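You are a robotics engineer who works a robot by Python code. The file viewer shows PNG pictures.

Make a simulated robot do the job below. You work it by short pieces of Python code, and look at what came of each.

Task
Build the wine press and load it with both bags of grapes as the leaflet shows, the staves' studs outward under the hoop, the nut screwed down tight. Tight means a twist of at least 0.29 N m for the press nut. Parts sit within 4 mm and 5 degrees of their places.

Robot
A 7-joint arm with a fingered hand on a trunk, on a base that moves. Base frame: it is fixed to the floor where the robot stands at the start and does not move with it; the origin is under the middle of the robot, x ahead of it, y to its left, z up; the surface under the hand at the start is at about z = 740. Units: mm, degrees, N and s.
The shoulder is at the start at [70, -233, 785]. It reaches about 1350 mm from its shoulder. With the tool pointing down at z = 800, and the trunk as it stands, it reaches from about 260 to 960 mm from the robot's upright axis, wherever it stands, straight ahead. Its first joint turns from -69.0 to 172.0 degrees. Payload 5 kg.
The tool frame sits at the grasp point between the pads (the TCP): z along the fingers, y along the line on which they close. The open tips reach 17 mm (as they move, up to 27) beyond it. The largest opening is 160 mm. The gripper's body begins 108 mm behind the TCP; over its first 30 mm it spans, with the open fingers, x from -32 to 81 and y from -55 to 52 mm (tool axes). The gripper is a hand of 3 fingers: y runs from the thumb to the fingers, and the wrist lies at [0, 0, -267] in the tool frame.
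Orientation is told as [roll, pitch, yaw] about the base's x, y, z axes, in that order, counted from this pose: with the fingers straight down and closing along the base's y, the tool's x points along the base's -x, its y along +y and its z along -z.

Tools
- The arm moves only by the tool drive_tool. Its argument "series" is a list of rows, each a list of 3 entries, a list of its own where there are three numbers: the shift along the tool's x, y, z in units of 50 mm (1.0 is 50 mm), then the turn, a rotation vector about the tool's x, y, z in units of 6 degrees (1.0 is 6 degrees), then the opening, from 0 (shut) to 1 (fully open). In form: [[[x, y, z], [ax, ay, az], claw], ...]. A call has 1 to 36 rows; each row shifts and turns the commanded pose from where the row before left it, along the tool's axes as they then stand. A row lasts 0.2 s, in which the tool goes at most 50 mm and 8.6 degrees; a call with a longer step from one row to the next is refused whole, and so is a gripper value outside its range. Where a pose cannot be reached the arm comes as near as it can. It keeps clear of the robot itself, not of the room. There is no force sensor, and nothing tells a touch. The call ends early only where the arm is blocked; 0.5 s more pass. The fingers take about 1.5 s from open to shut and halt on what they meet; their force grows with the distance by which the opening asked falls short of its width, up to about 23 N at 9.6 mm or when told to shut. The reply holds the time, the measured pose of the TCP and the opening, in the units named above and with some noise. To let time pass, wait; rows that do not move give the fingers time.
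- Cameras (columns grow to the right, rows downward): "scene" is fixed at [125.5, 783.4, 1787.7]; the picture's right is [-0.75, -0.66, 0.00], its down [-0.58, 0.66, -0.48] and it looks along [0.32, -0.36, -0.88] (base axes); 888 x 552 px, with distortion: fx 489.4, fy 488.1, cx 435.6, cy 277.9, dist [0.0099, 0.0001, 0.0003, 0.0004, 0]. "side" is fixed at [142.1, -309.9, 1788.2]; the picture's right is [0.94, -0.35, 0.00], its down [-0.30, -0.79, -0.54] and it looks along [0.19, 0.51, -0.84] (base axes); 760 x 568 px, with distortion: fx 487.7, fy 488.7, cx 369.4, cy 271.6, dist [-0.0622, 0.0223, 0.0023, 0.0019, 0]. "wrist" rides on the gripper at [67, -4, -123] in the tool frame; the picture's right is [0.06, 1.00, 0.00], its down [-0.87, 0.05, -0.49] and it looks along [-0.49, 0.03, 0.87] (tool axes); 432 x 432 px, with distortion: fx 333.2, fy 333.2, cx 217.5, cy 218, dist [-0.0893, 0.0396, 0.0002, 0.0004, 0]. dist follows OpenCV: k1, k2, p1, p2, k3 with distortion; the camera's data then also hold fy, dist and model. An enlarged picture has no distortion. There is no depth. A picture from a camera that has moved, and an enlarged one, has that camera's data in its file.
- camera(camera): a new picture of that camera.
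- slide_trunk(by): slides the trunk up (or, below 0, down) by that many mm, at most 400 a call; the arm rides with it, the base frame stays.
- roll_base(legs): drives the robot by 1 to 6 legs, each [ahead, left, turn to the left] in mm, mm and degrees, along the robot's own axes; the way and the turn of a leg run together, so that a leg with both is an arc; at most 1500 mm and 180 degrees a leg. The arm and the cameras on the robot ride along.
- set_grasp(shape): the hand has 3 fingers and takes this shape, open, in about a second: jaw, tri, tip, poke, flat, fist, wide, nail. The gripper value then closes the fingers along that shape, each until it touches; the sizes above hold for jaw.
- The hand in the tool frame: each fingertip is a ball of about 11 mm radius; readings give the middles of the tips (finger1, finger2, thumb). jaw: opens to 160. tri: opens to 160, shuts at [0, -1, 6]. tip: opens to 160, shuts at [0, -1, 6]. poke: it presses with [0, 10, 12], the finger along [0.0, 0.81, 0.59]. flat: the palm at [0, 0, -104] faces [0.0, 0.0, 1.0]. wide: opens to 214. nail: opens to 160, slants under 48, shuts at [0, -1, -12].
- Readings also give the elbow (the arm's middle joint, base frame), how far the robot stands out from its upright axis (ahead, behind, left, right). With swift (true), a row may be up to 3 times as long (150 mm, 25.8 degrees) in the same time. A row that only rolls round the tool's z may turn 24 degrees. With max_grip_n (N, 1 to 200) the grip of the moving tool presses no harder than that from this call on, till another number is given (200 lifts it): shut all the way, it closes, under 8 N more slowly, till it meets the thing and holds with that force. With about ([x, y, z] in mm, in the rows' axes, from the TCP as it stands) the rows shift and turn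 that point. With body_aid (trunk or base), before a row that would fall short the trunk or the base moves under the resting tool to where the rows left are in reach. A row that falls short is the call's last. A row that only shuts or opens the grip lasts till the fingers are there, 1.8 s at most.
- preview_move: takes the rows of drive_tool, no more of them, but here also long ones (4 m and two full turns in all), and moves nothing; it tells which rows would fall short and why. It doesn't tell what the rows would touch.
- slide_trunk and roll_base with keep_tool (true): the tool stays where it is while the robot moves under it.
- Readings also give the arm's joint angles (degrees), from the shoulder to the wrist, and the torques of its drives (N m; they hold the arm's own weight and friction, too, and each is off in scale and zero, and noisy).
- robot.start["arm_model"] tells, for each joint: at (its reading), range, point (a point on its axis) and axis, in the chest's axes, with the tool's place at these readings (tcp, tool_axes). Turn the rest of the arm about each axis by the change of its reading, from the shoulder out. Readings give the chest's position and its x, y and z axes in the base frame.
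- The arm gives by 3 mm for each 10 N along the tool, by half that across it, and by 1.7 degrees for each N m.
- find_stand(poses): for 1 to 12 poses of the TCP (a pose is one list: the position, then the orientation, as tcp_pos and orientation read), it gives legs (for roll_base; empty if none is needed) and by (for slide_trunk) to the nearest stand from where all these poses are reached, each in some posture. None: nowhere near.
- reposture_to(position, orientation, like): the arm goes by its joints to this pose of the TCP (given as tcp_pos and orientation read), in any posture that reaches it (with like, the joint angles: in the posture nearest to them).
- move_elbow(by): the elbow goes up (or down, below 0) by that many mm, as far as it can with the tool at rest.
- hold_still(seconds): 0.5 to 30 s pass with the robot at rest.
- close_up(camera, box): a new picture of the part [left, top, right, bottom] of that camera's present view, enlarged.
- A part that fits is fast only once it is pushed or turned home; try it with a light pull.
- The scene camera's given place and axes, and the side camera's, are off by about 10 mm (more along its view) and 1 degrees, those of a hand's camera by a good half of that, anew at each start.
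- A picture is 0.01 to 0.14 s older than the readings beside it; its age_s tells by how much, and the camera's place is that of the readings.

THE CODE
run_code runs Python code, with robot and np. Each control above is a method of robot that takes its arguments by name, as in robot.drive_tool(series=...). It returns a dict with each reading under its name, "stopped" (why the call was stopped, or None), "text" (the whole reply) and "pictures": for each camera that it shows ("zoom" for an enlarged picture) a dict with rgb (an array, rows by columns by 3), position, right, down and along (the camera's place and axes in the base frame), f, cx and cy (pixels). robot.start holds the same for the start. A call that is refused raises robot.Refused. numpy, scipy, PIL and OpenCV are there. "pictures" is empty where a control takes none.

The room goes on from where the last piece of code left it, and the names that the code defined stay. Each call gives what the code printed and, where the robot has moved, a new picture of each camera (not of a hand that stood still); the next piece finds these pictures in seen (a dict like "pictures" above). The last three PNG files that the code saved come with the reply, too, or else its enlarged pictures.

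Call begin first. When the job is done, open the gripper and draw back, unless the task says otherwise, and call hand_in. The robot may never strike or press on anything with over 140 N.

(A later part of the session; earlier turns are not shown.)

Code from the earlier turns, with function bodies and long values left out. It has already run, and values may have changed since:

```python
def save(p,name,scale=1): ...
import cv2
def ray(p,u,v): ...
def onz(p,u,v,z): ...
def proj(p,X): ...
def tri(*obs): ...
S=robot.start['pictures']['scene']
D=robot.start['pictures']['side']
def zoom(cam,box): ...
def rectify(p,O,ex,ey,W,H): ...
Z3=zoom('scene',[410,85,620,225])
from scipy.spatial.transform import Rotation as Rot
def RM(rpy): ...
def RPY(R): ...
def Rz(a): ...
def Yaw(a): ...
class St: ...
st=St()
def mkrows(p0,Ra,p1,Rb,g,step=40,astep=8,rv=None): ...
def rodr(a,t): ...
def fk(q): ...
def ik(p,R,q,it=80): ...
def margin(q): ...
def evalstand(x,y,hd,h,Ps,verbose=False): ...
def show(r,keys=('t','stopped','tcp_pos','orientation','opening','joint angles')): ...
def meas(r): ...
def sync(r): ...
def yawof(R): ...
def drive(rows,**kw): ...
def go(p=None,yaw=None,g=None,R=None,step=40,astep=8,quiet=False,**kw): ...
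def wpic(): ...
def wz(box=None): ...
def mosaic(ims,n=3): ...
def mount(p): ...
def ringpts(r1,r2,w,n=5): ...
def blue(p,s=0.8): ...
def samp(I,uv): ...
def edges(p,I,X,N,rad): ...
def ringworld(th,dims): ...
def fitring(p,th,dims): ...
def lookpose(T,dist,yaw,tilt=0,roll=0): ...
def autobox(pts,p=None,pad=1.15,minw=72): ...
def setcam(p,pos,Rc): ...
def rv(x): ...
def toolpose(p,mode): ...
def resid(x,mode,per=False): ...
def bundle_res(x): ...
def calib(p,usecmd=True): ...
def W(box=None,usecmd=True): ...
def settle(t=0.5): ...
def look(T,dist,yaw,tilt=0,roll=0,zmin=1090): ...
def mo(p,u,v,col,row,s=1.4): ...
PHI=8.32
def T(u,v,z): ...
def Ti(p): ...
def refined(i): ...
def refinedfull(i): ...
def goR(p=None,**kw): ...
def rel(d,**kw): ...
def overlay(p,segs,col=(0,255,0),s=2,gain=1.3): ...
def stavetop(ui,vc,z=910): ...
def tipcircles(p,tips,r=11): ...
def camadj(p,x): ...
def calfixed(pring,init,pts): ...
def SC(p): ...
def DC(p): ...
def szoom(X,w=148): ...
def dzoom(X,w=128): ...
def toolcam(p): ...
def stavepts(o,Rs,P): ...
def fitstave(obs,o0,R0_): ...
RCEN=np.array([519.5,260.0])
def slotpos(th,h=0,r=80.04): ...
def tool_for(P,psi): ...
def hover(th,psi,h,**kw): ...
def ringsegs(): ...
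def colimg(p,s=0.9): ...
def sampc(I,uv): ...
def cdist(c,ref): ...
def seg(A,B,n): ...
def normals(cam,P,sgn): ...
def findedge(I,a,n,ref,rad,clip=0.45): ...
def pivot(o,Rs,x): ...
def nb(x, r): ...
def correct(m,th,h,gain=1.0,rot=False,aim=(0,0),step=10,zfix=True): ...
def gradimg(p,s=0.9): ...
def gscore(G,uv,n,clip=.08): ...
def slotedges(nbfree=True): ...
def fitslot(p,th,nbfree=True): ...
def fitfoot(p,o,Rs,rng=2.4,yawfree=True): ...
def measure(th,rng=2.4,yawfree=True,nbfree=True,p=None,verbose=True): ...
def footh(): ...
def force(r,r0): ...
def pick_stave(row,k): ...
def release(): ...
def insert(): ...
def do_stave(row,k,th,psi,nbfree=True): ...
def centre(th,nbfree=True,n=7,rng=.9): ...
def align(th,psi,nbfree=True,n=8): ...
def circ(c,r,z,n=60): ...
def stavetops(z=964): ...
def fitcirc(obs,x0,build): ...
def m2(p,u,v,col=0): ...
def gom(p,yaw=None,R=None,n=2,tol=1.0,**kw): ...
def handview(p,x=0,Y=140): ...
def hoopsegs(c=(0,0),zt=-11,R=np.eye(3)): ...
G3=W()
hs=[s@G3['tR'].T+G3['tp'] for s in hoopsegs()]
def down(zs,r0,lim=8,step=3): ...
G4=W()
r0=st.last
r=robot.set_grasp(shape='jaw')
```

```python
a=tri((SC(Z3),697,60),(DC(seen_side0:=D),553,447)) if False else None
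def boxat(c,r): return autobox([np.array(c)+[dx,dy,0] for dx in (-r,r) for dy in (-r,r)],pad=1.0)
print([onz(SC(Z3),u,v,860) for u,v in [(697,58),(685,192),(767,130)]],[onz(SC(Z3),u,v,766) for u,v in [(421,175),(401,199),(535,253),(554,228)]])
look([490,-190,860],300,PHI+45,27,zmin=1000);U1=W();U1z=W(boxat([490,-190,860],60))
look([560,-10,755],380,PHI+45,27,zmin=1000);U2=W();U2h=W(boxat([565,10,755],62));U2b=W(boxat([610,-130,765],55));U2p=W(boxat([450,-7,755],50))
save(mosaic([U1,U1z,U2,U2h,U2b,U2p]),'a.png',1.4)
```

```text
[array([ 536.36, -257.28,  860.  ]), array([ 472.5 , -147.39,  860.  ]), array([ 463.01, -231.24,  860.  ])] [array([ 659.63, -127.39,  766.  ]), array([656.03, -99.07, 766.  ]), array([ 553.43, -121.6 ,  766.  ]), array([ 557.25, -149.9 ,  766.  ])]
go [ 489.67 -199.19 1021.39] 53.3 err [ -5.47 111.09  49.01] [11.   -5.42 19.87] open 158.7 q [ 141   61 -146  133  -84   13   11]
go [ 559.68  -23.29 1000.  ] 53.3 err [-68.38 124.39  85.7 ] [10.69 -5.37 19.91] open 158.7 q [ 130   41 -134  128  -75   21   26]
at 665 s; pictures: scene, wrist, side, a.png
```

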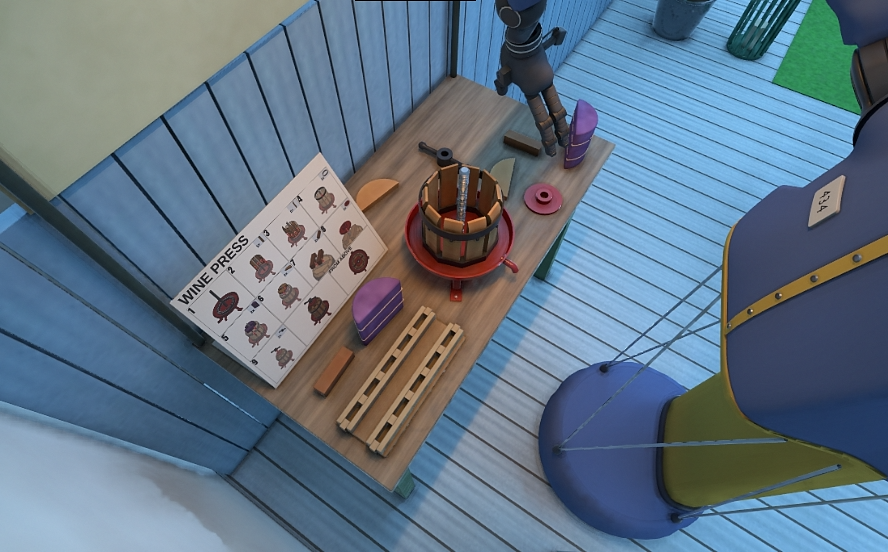

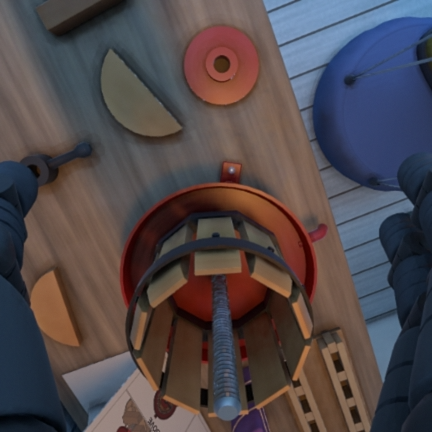

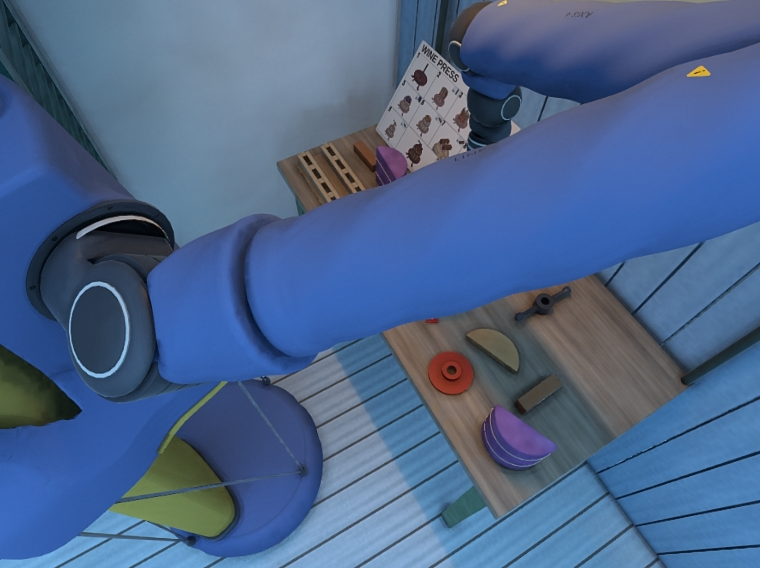

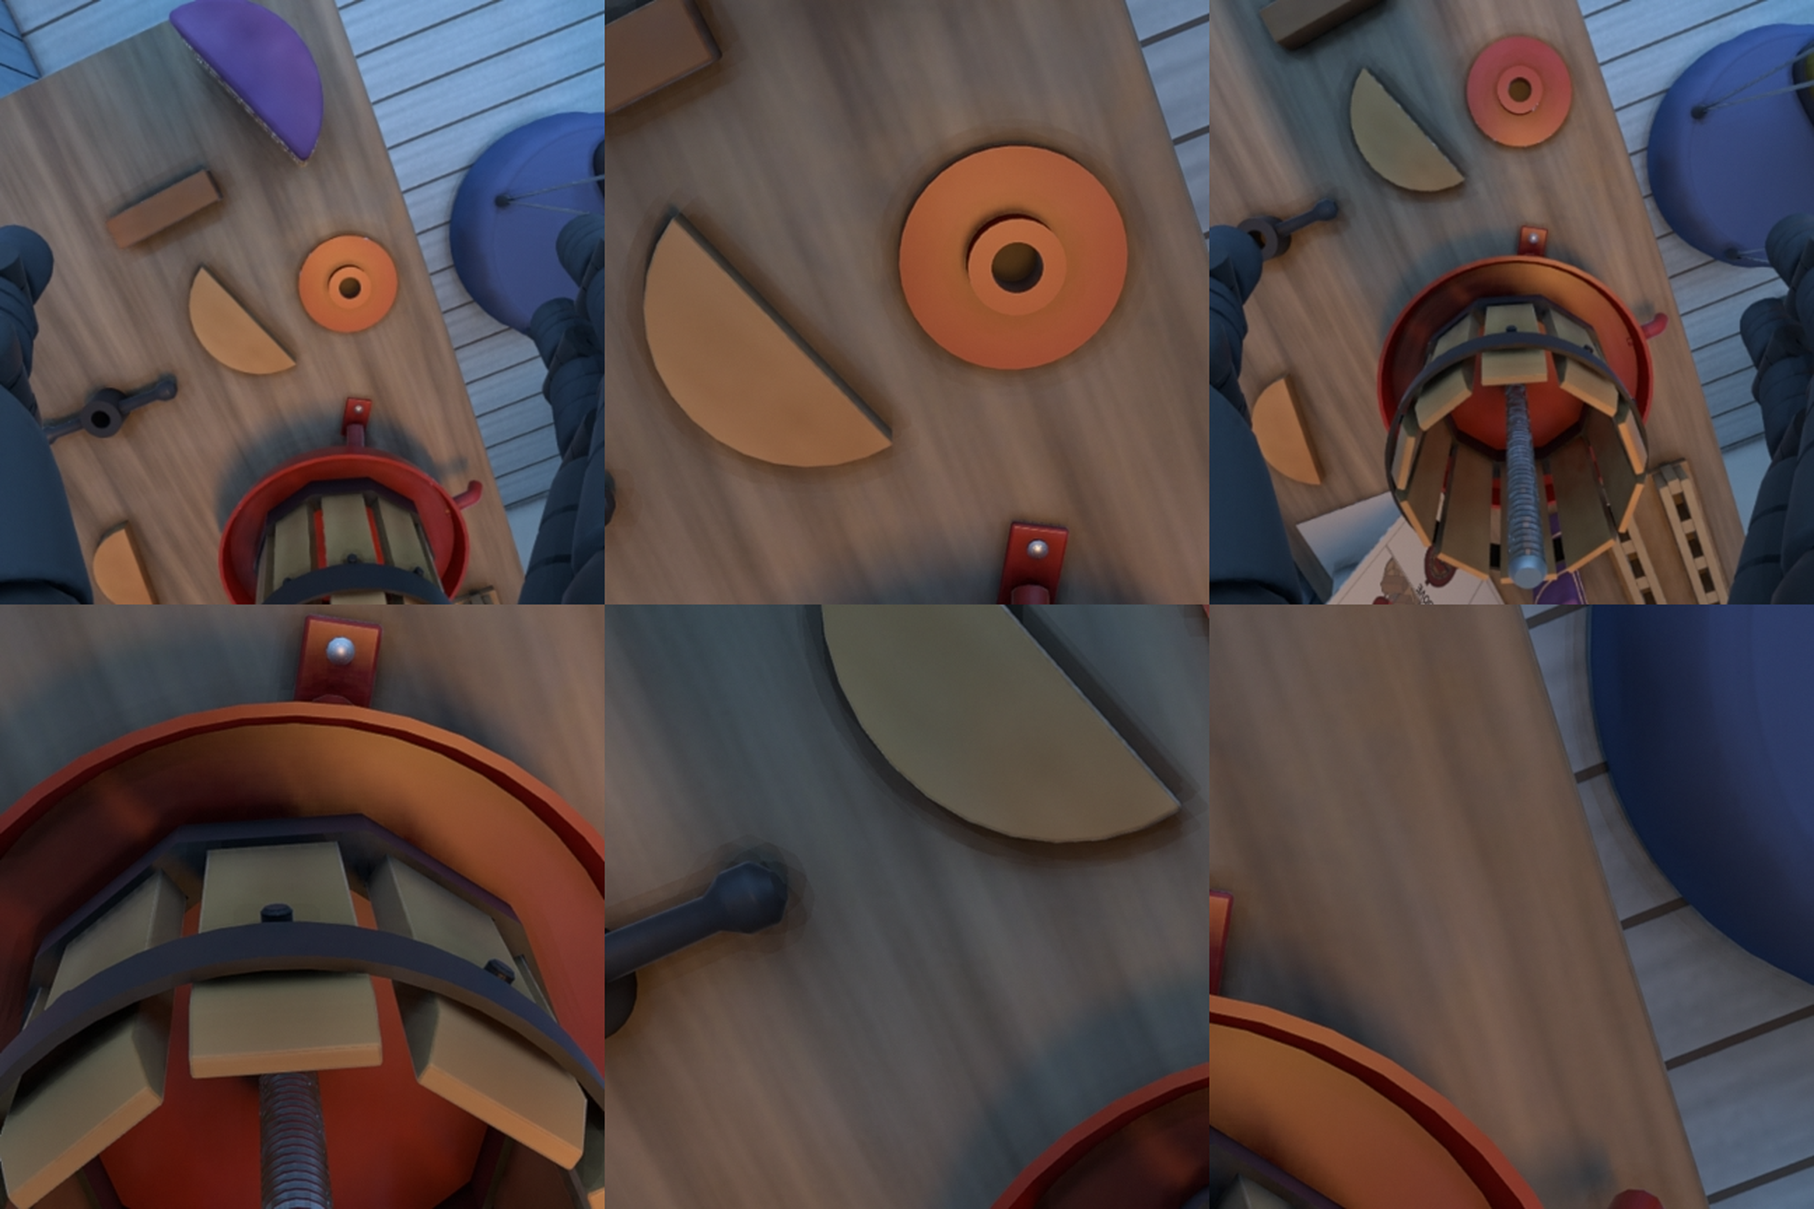

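```python
def resync():
    r=settle();st.p,st.R=meas(r);y=yawof(st.R);st.yaw=y+360*round((st.yaw-y)/360);st.off=np.zeros(3);return r
def go(p=None,yaw=None,g=None,R=None,step=40,astep=8,quiet=False,**kw):
    p=st.p.copy() if p is None else np.array(p,float)
    if g is None: g=st.g
    if yaw is None: yaw=st.yaw
    Rt=Yaw(yaw) if R is None else R
    dy=yaw-st.yaw
    rem=Rot.from_matrix((Rz(dy)@st.R).T@Rt).as_rotvec(degrees=True)
    n=max(1,int(np.ceil(max(np.linalg.norm(p-st.p)/step,np.hypot(abs(dy),np.linalg.norm(rem))/astep)-1e-9)))
    rows=[];Rp=st.R
    for i in range(1,n+1):
        Rn=Rz(dy*i/n)@st.R@Rot.from_rotvec(rem*i/n,degrees=True).as_matrix()
        rows.append([list(map(float,Rp.T@(p-st.p)/n/50)),list(map(float,Rot.from_matrix(Rp.T@Rn).as_rotvec(degrees=True)/6)),float(g)]);Rp=Rn
    if np.linalg.norm(p-st.p)>25 or abs(dy)>10 or np.linalg.norm(rem)>5:
        t=robot.preview_move(series=rows[:36])['text']
        if 'every row is in reach' not in t: raise RuntimeError('preview: '+t)
    r=drive(rows,**kw);st.g=g
    mp,mR=meas(r);ep=mp-p;er=Rot.from_matrix(mR@Rt.T).as_rotvec(degrees=True)
    if r['stopped'] or np.linalg.norm(ep)>14 or np.linalg.norm(er)>3:
        print('OFF',r['text']);st.yaw=(st.yaw+yaw)/2;resync()
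        raise RuntimeError('stopped or short: '+str(r['stopped']))
    st.p=p;st.R=Rt;st.yaw=yaw;st.ep=ep;st.er=er
    if not quiet: print('go',p,round(yaw,1),'err',ep,er,'open',r['opening'],'q',np.round(r['joint angles']).astype(int))
    return r
r=resync();print(st.p,st.yaw,r['orientation'])
U1=calib(dict(U1,**{k:v for k,v in {}.items()}),False) if False else U1
go([560,0,1100],PHI+20)
look([510,-190,860],300,PHI-20,0,zmin=1000);U1=W();U1z=W(boxat([495,-200,860],62))
look([580,-30,755],360,PHI-20,8,zmin=960);U2=W();U2h=W(boxat([565,10,755],62));U2b=W(boxat([610,-130,765],55));U2p=W(boxat([450,-7,755],50))
save(mosaic([U1,U1z,U2,U2h,U2b,U2p]),'a.png',1.4)
```

```text
[ 488.3  100.4 1084.9] 73.29999999999998 [0.0, 14.9, 73.3]
go [ 560.    0. 1100.] 28.3 err [ 3.2  0.4 -0.4] [ 0.21  0.45 -0.22] open 158.7 q [ 138   63 -138  125  -76   14   52]
Traceback (most recent call last):
  File "code61", line 29, in <module>
    look([510,-190,860],300,PHI-20,0,zmin=1000);U1=W();U1z=W(boxat([495,-200,860],62))
    ~~~~^^^^^^^^^^^^^^^^^^^^^^^^^^^^^^^^^^^^^^^
  File "code20", line 15, in look
    p,R=lookpose(T,dist,yaw,tilt,roll);p[2]=max(p[2],zmin);go(p,yaw,R=R);settle()
                                                           ~~^^^^^^^^^^^
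  File "code61", line 17, in go
    if 'every row is in reach' not in t: raise RuntimeError('preview: '+t)
                                         ^^^^^^^^^^^^^^^^^^^^^^^^^^^^^^^^^
RuntimeError: preview: would fall short: row 5, 6, 7 (row 5: joint 3, 5 at its end (1 is at the shoulder); short by 35.0 mm and 6.0 degrees; another posture of the arm reaches the last pose; with body_aid the robot looks for a place from which the rows are in reach)
fingertips at the last pose, as now bent (base frame): [[439.0, -87.0, 995.0], [468.0, -92.0, 995.0], [417.0, -268.0, 996.0]]
at 667 s; pictures: scene, wrist, side
```

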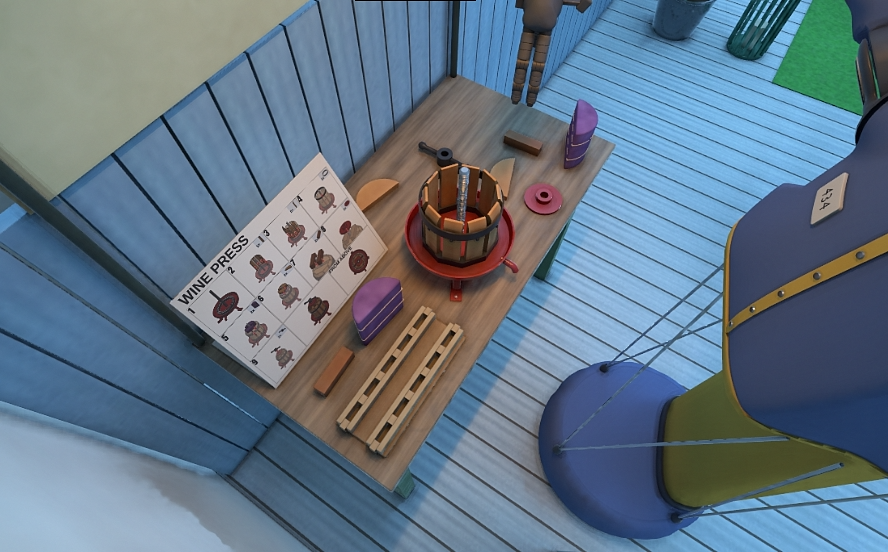

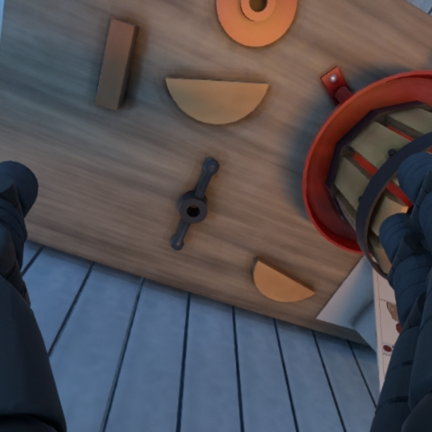

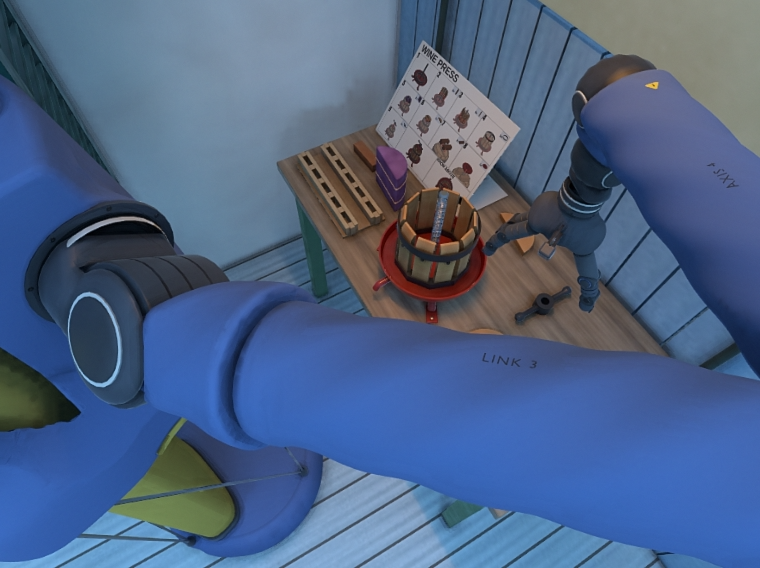

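```python
r=robot.slide_trunk(by=80,keep_tool=True);show(r,('tcp_pos','joint angles','elbow'))
r=robot.move_elbow(by=-120);show(r,('tcp_pos','joint angles','elbow'))
resync()
look([500,-195,860],300,PHI+140,10,zmin=1000);U1=W();U1z=W(boxat([495,-200,860],62))
save(mosaic([U1,U1z],2),'a.png',2)
```

```text
tcp_pos: [563.2, 0.4, 1099.1] | joint angles: [131.0, 62.3, -140.5, 124.6, -69.7, 7.5, 52.2] | elbow: [425.7, -377.1, 1607.3]
tcp_pos: [563.2, 0.4, 1099.4] | joint angles: [109.2, 68.8, -111.3, 123.9, -83.6, 3.9, 50.7] | elbow: [431.5, -400.9, 1508.5]
go [ 549.05 -219.13 1012.12] 148.3 err [ 0.35  0.03 -0.32] [ 0.06 -0.27 -0.18] open 158.7 q [ 116   92 -126  126  -83  -17  -90]
at 676 s; pictures: scene, wrist, side, a.png
```

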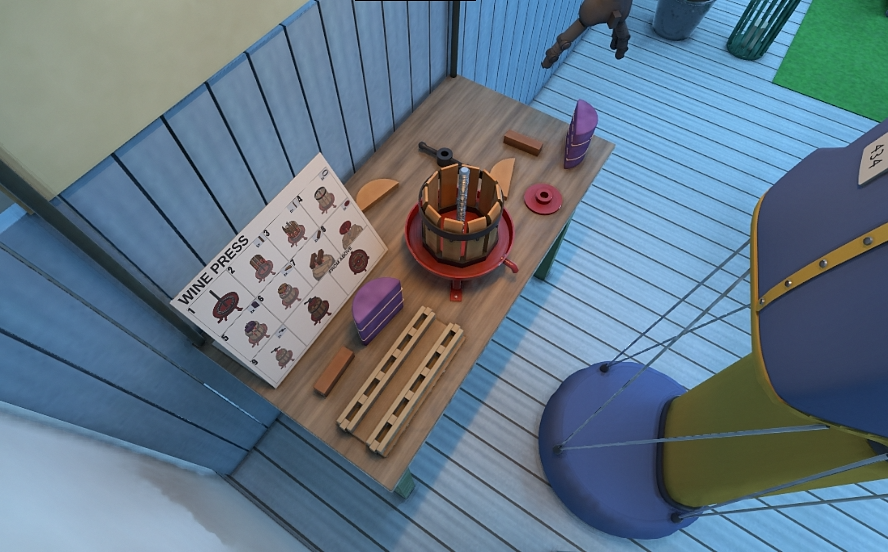

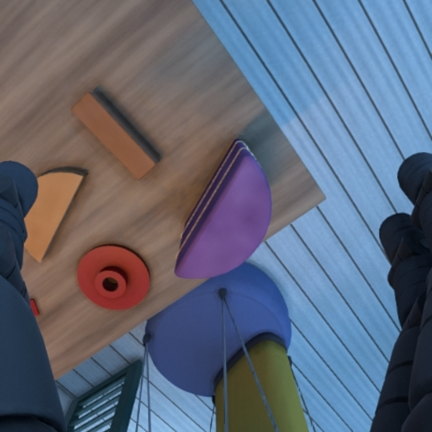

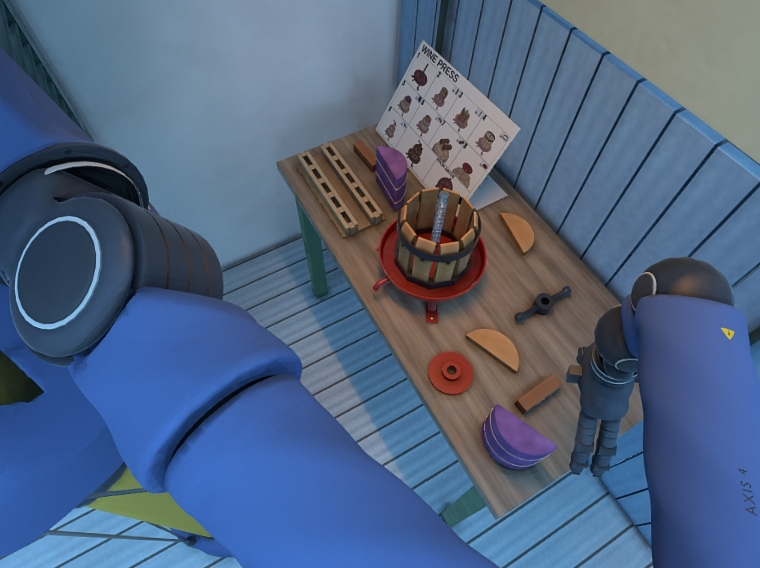

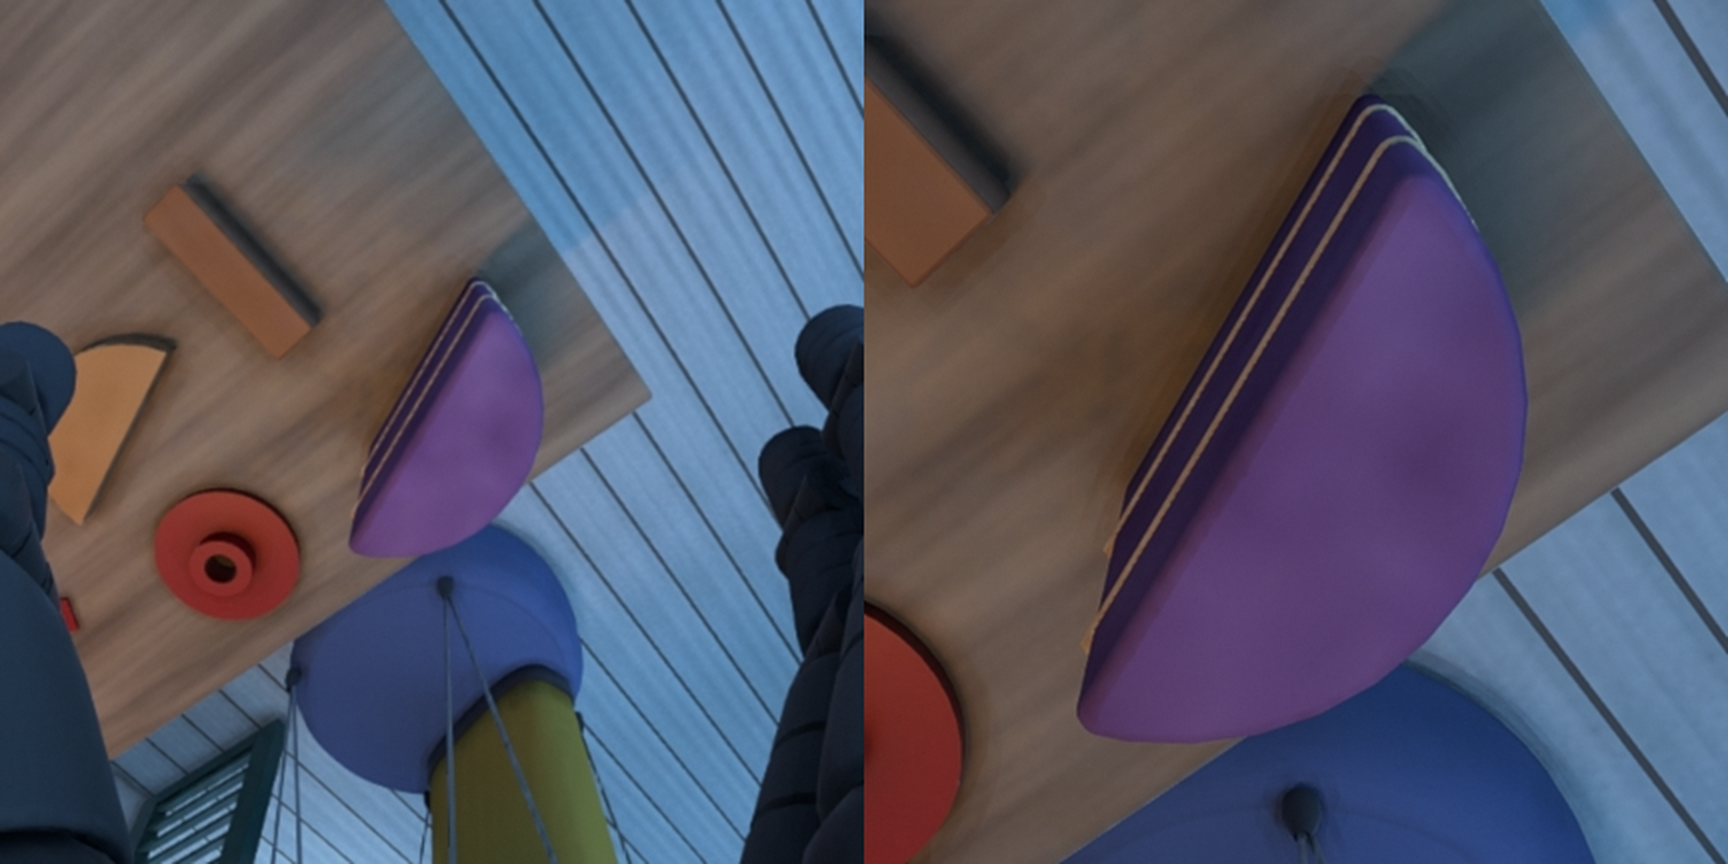

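```python
Db1=dzoom([500,-200,810],128);Db2=dzoom([520,540,810],128);Dh=dzoom([560,-40,760],150);Dh1=dzoom([770,270,750],128)
Sb1=szoom([500,-200,810],148);Sb2=szoom([520,590,810],170);Sh=szoom([560,-40,760],148)
save(mosaic([Db1,Sb1],2),'a.png');save(mosaic([Db2,Sb2],2),'b.png');save(mosaic([Dh,Sh],2),'c.png')
```

```text
at 676 s; pictures: a.png, b.png, c.png
```

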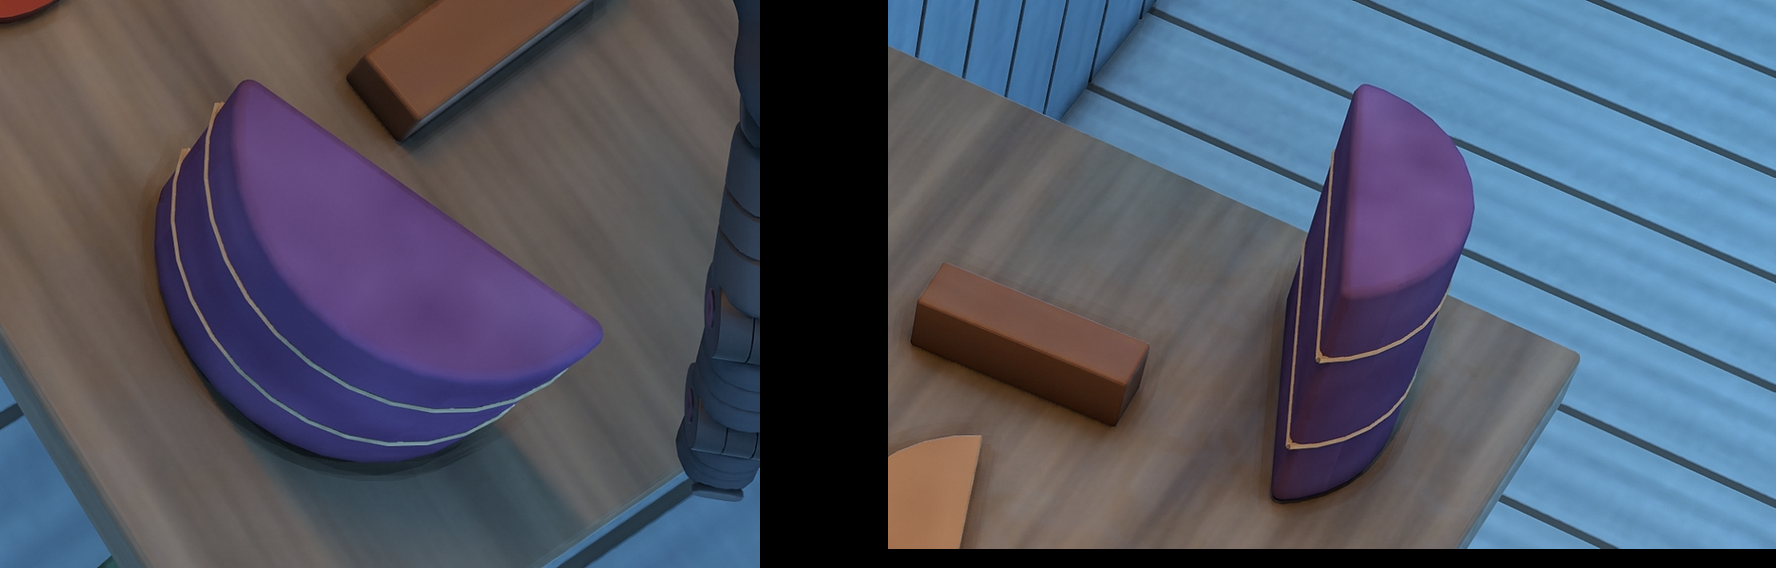

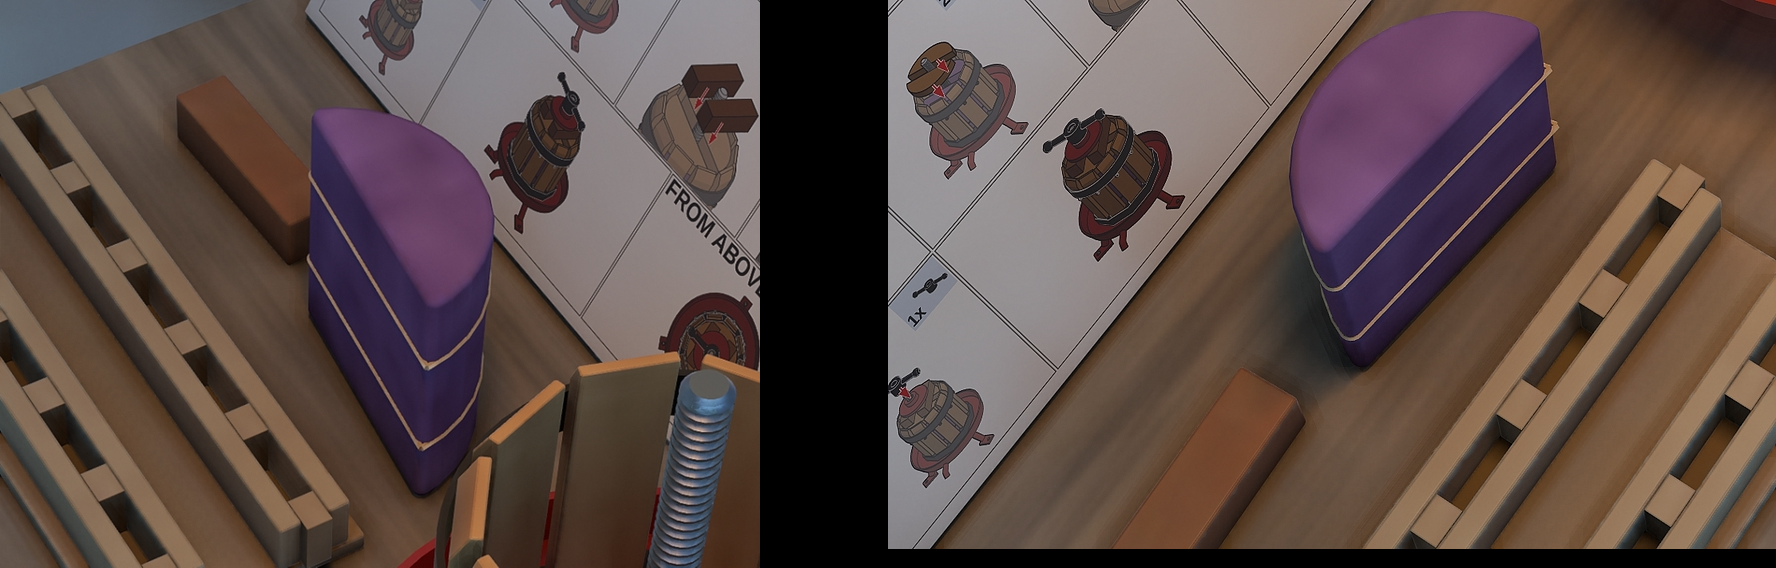

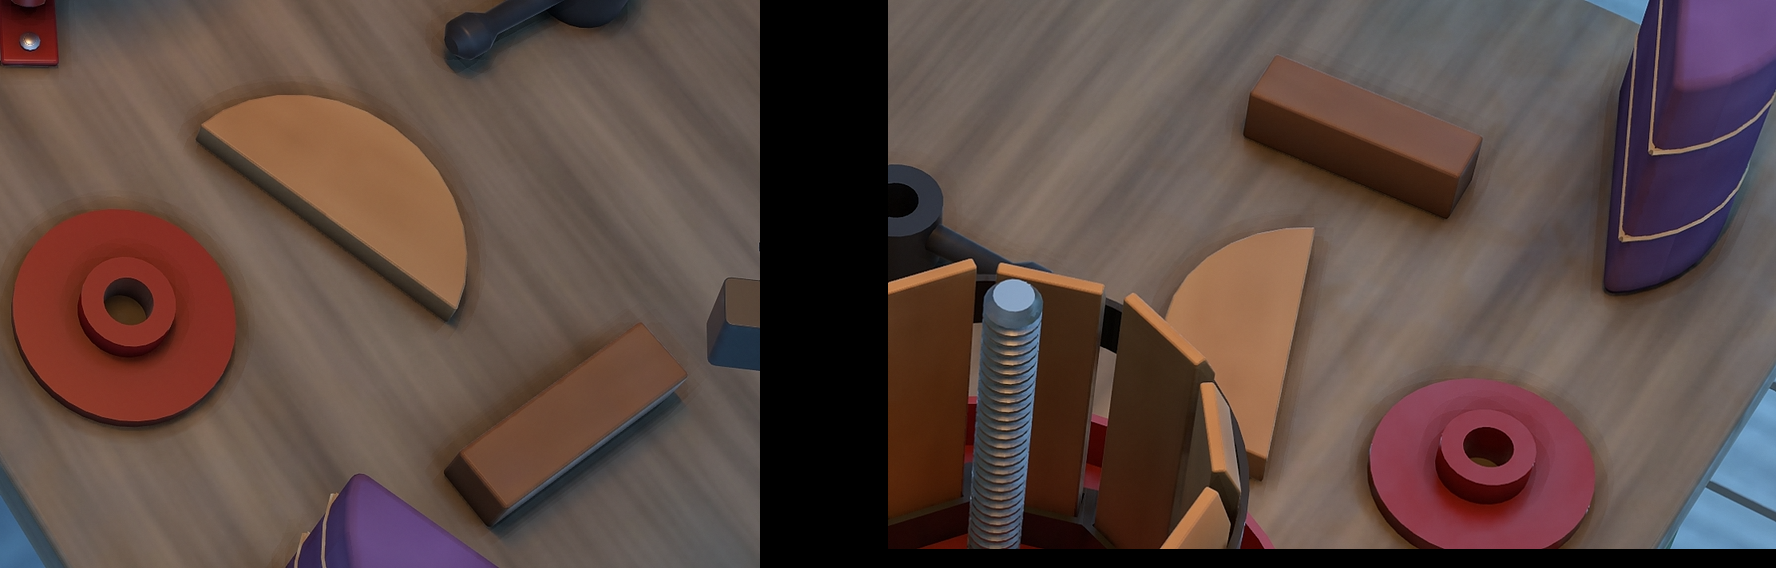

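```python
def t2(a,ua,va,b,ub,vb,*more):
    X,e=tri((a,ua,va),(b,ub-888,vb),*more);return X,e
for n,args in [('bag1 c1',(Db1,250,84,Sb1,1347,290,m2(U1z,1092,725,1))),('bag1 c2',(Db1,598,330,Sb1,1363,88,m2(U1z,1428,178,1))),('bag1 cord hi',(Db1,218,104,Sb1,1320,358)),('bag1 cord lo',(Db1,184,150,Sb1,1288,445)),
 ('bag2 c1',(Db2,435,298,Sb2,1534,28)),('bag2 c2',(Db2,317,114,Sb2,1320,245)),
 ('half2 a',(Dh,202,125,Sh,1265,459)),('half2 b',(Dh,458,307,Sh,1313,228)),('half2 a low',(Dh,197,139,Sh,1261,478)),
 ('blk1 a',(Dh,460,456,Sh,1457,178)),('blk1 b',(Dh,503,508,Sh,1482,138)),('blk1 c',(Dh,686,375,Sh,1277,57)),('blk1 d',(Dh,641,323,Sh,1251,94)),('blk1 a low',(Dh,445,472,Sh,1448,217)),
 ('plate hub',(Dh,128,301,Sh,1488,446)),('blk2 a',(Db2,295,224,Sb2,1298,401))]:
    print(n,*t2(*args))
def ortho(p,c,z,half=80,s=4,ang=0):
    ex=Rz(ang)@[1,0,0];ey=Rz(ang)@[0,-1,0];O=np.array([c[0],c[1],z])-half*ex-half*ey
    im,_=rectify(p,O,2*half*ex,2*half*ey,2*half*s,2*half*s);im=np.clip(im*1.4,0,255).astype(np.uint8)
    for k in range(0,2*half+1,10):
        col=(255,0,0) if k==half else (255,255,0)
        if k%20==half%20:
            cv2.line(im,(k*s,0),(k*s,2*half*s),col,1);cv2.line(im,(0,k*s),(2*half*s,k*s),col,1)
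    return im
```

```text
bag1 c1 [ 468.84 -135.46  872.9 ] [0.5, 0.4, 0.4]
bag1 c2 [ 533.42 -243.77  871.27] [0.8, 0.8, 0.5]
bag1 cord hi [ 468.83 -130.81  835.64] [0.2, 0.2]
bag1 cord lo [ 469.11 -130.53  779.89] [0.3, 0.3]
bag2 c1 [512.5  470.94 873.94] [0.6, 0.6]
bag2 c2 [507.74 596.54 872.27] [0.8, 0.8]
half2 a [522.13  59.88 755.91] [0.4, 0.4]
half2 b [587.75 -60.85 756.86] [0.8, 0.8]
half2 a low [522.18  59.44 741.49] [0.2, 0.2]
blk1 a [ 551.3  -122.    766.33] [0.2, 0.2]
blk1 b [ 556.3  -148.3   768.27] [0.1, 0.1]
blk1 c [ 660.38 -125.83  767.71] [0.5, 0.5]
blk1 d [654.9  -98.53 767.87] [0.5, 0.5]
blk1 a low [ 550.84 -121.34  741.61] [0.8, 0.8]
plate hub [450.45  -7.43 761.78] [0.2, 0.2]
blk2 a [508.57 631.09 767.82] [1.7, 1.7]
at 676 s; pictures: none, as the robot has not moved
```

```python
save(mosaic([ortho(U1z,[501.1,-189.6],872,ang=-59.2),ortho(Db1,[501.1,-189.6],872,ang=-59.2),ortho(Dh,[554.9,-0.5],756,ang=-61.5)]),'a.png')
# leaflet, sharper
TL2,TR2,BL2=[tri((SC(S),*a),(DC(D),*b))[0] for a,b in [((171,303),(422,40)),((320,152),(521,130)),((276,388),(375,129))]]
def leaf(x0,y0,x1,y1,s=3):
    O=TL2+(TR2-TL2)*x0/1600+(BL2-TL2)*y0/1150;ex=(TR2-TL2)*(x1-x0)/1600;ey=(BL2-TL2)*(y1-y0)/1150
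    p=szoom(O+ex/2+ey/2,100);return np.clip(rectify(p,O,ex,ey,int((x1-x0)*s),int((y1-y0)*s))[0]*1.7,0,255).astype(np.uint8)
save(mosaic([leaf(1130,840,1430,1140),leaf(830,530,1130,830)],2),'b.png')
save(mosaic([leaf(80,510,380,810,2),leaf(460,510,760,810,2),leaf(560,820,860,1120,2)],3),'c.png')
```

```text
at 676 s; pictures: a.png, b.png, c.png
```

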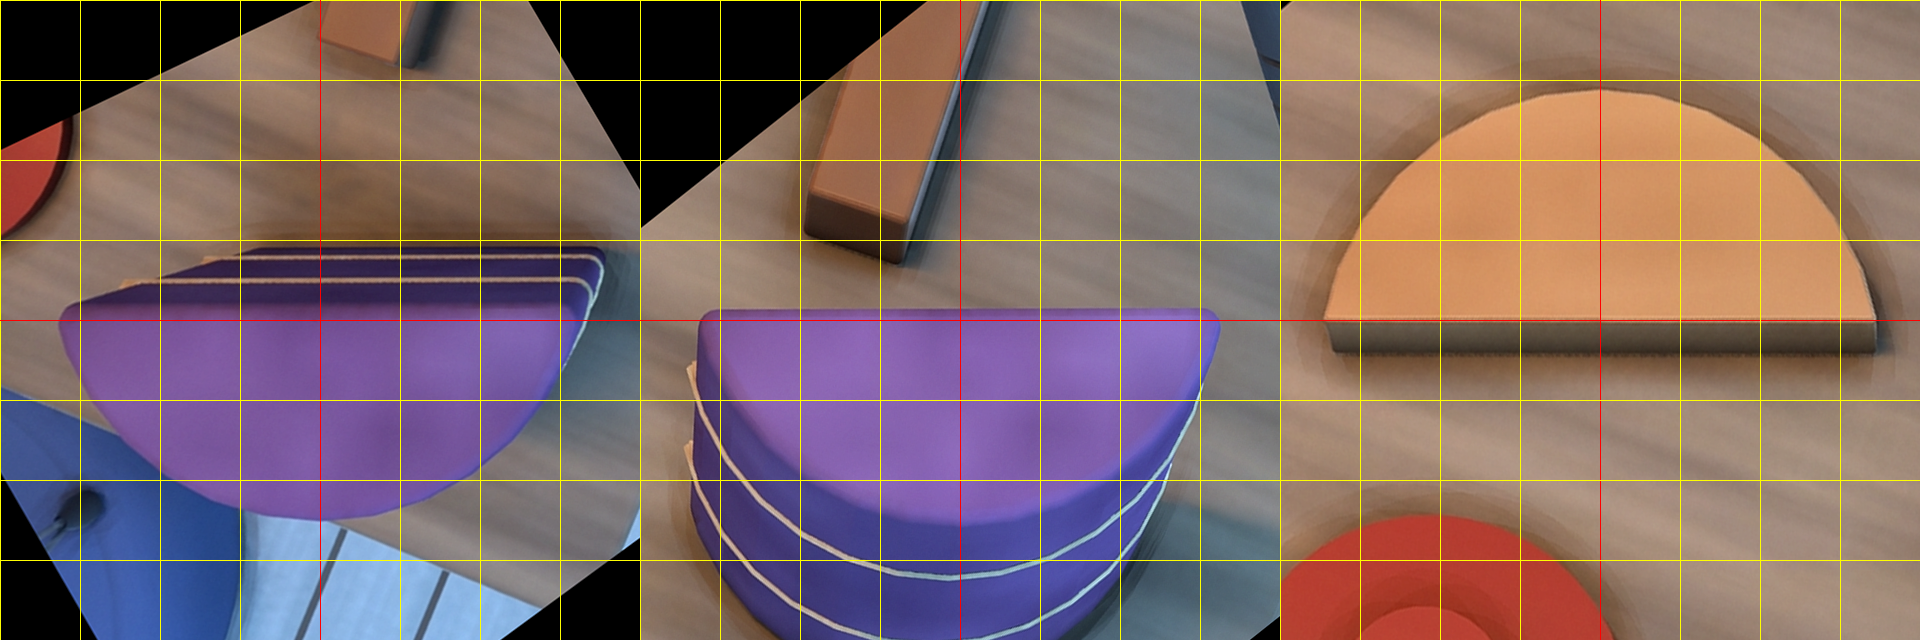

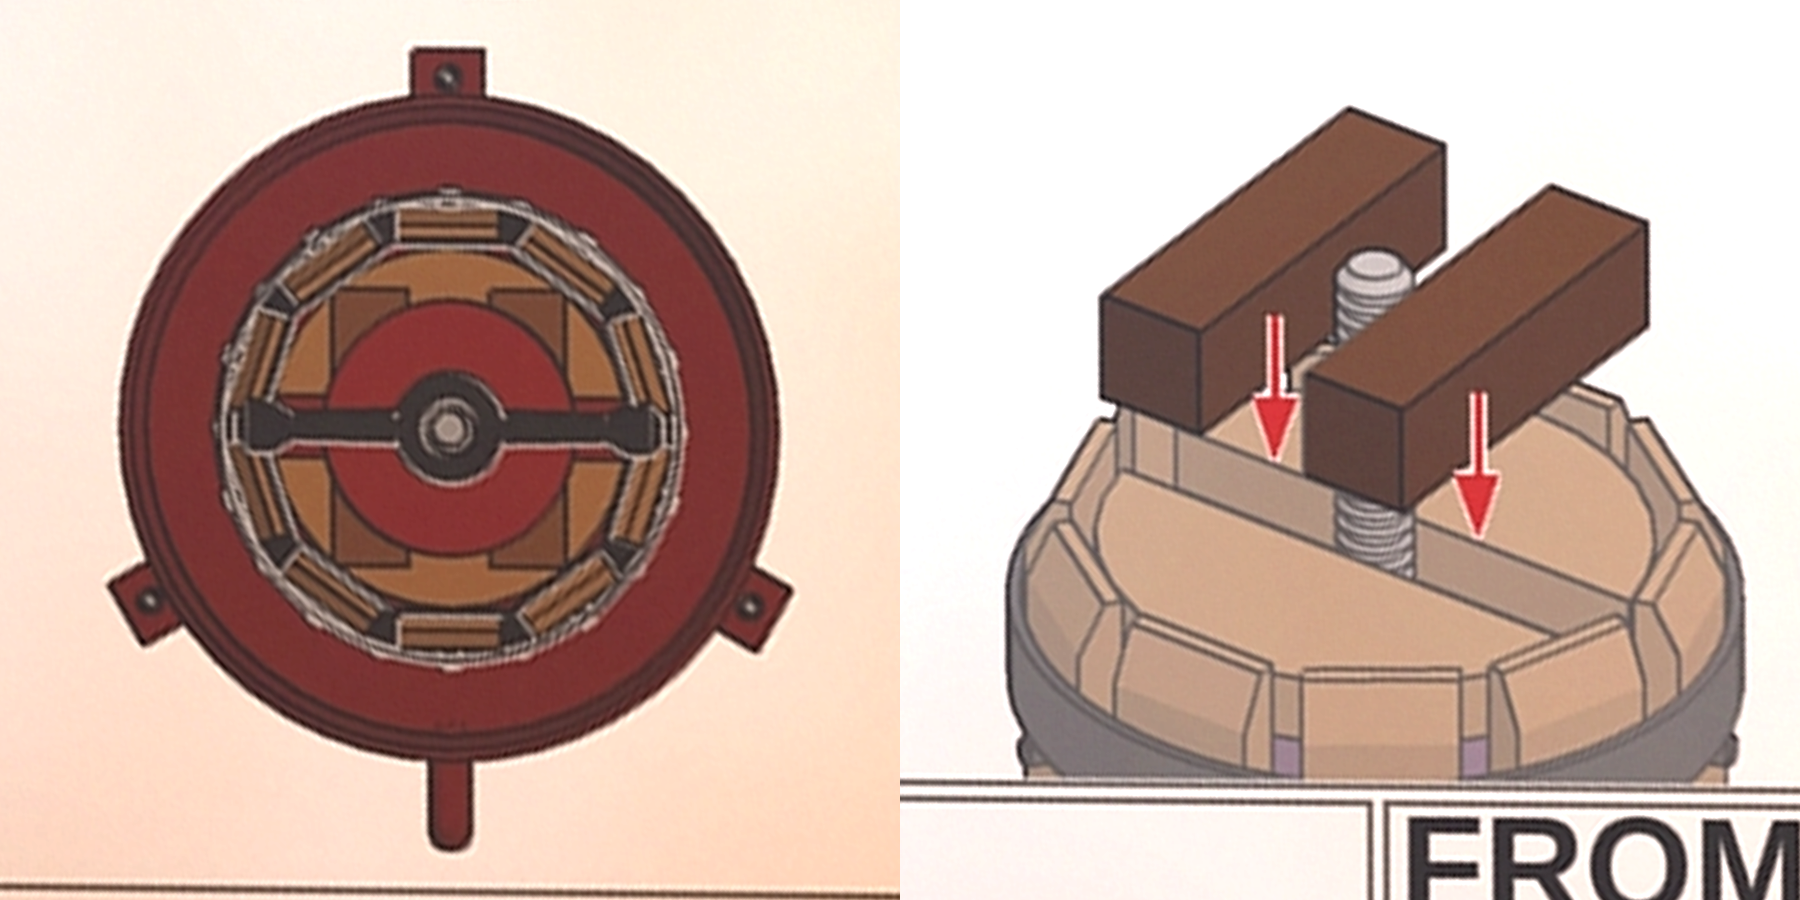

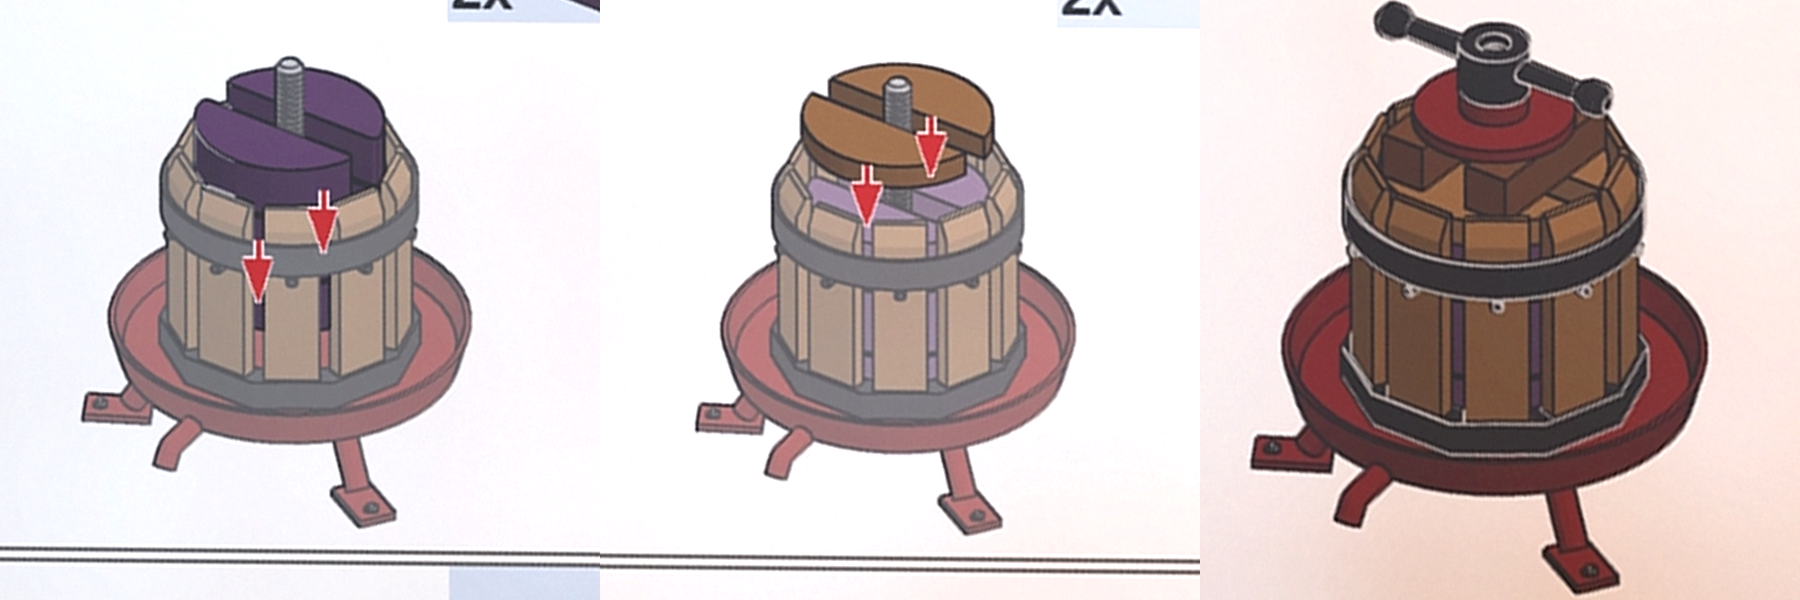

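```python
def dirv(a): return np.array([np.cos(np.radians(a)),np.sin(np.radians(a)),0])
def halfgrasp(C,a,s=16.6,y=39.8,dl=14):
    return np.array([C[0],C[1],0])+dirv(a)*y+dirv(a+90)*s,a-90-dl
def halfseg(C,a,R,off,z,n=24):
    m=np.degrees(np.arccos(off/R));P=[np.array([C[0],C[1],z])+R*dirv(a+t) for t in np.linspace(-m,m,n)];return np.array(P+P[:1])
CA,aA=np.array([515.9,-180.8]),210.8
pg,yg=halfgrasp(CA,aA)
gom([pg[0],pg[1],960],yg,R=Yaw(yg),g=0.56)
r0=gom([pg[0],pg[1],905])
X1=W();save(overlay(X1,[halfseg(CA,aA,68,14,872)]+tipcircles(X1,r0['fingertips'])),'a.png');print(r0['fingertips'])
```

```text
at [491.1, -215.3, 960.0] [-0.1, 0.2, 106.9] open 90.4 q [ 110   94 -127  125  -77  -11  -52]
at [489.8, -215.9, 905.6] [-0.2, 0.2, 107.0] open 90.4 q [ 105   92 -129  122  -70  -14  -54]
[[15.5, 55.3, 7.0], [-14.5, 54.8, 5.6], [-0.3, -56.2, 4.7]]
at 682 s; pictures: scene, wrist, side, a.png
```

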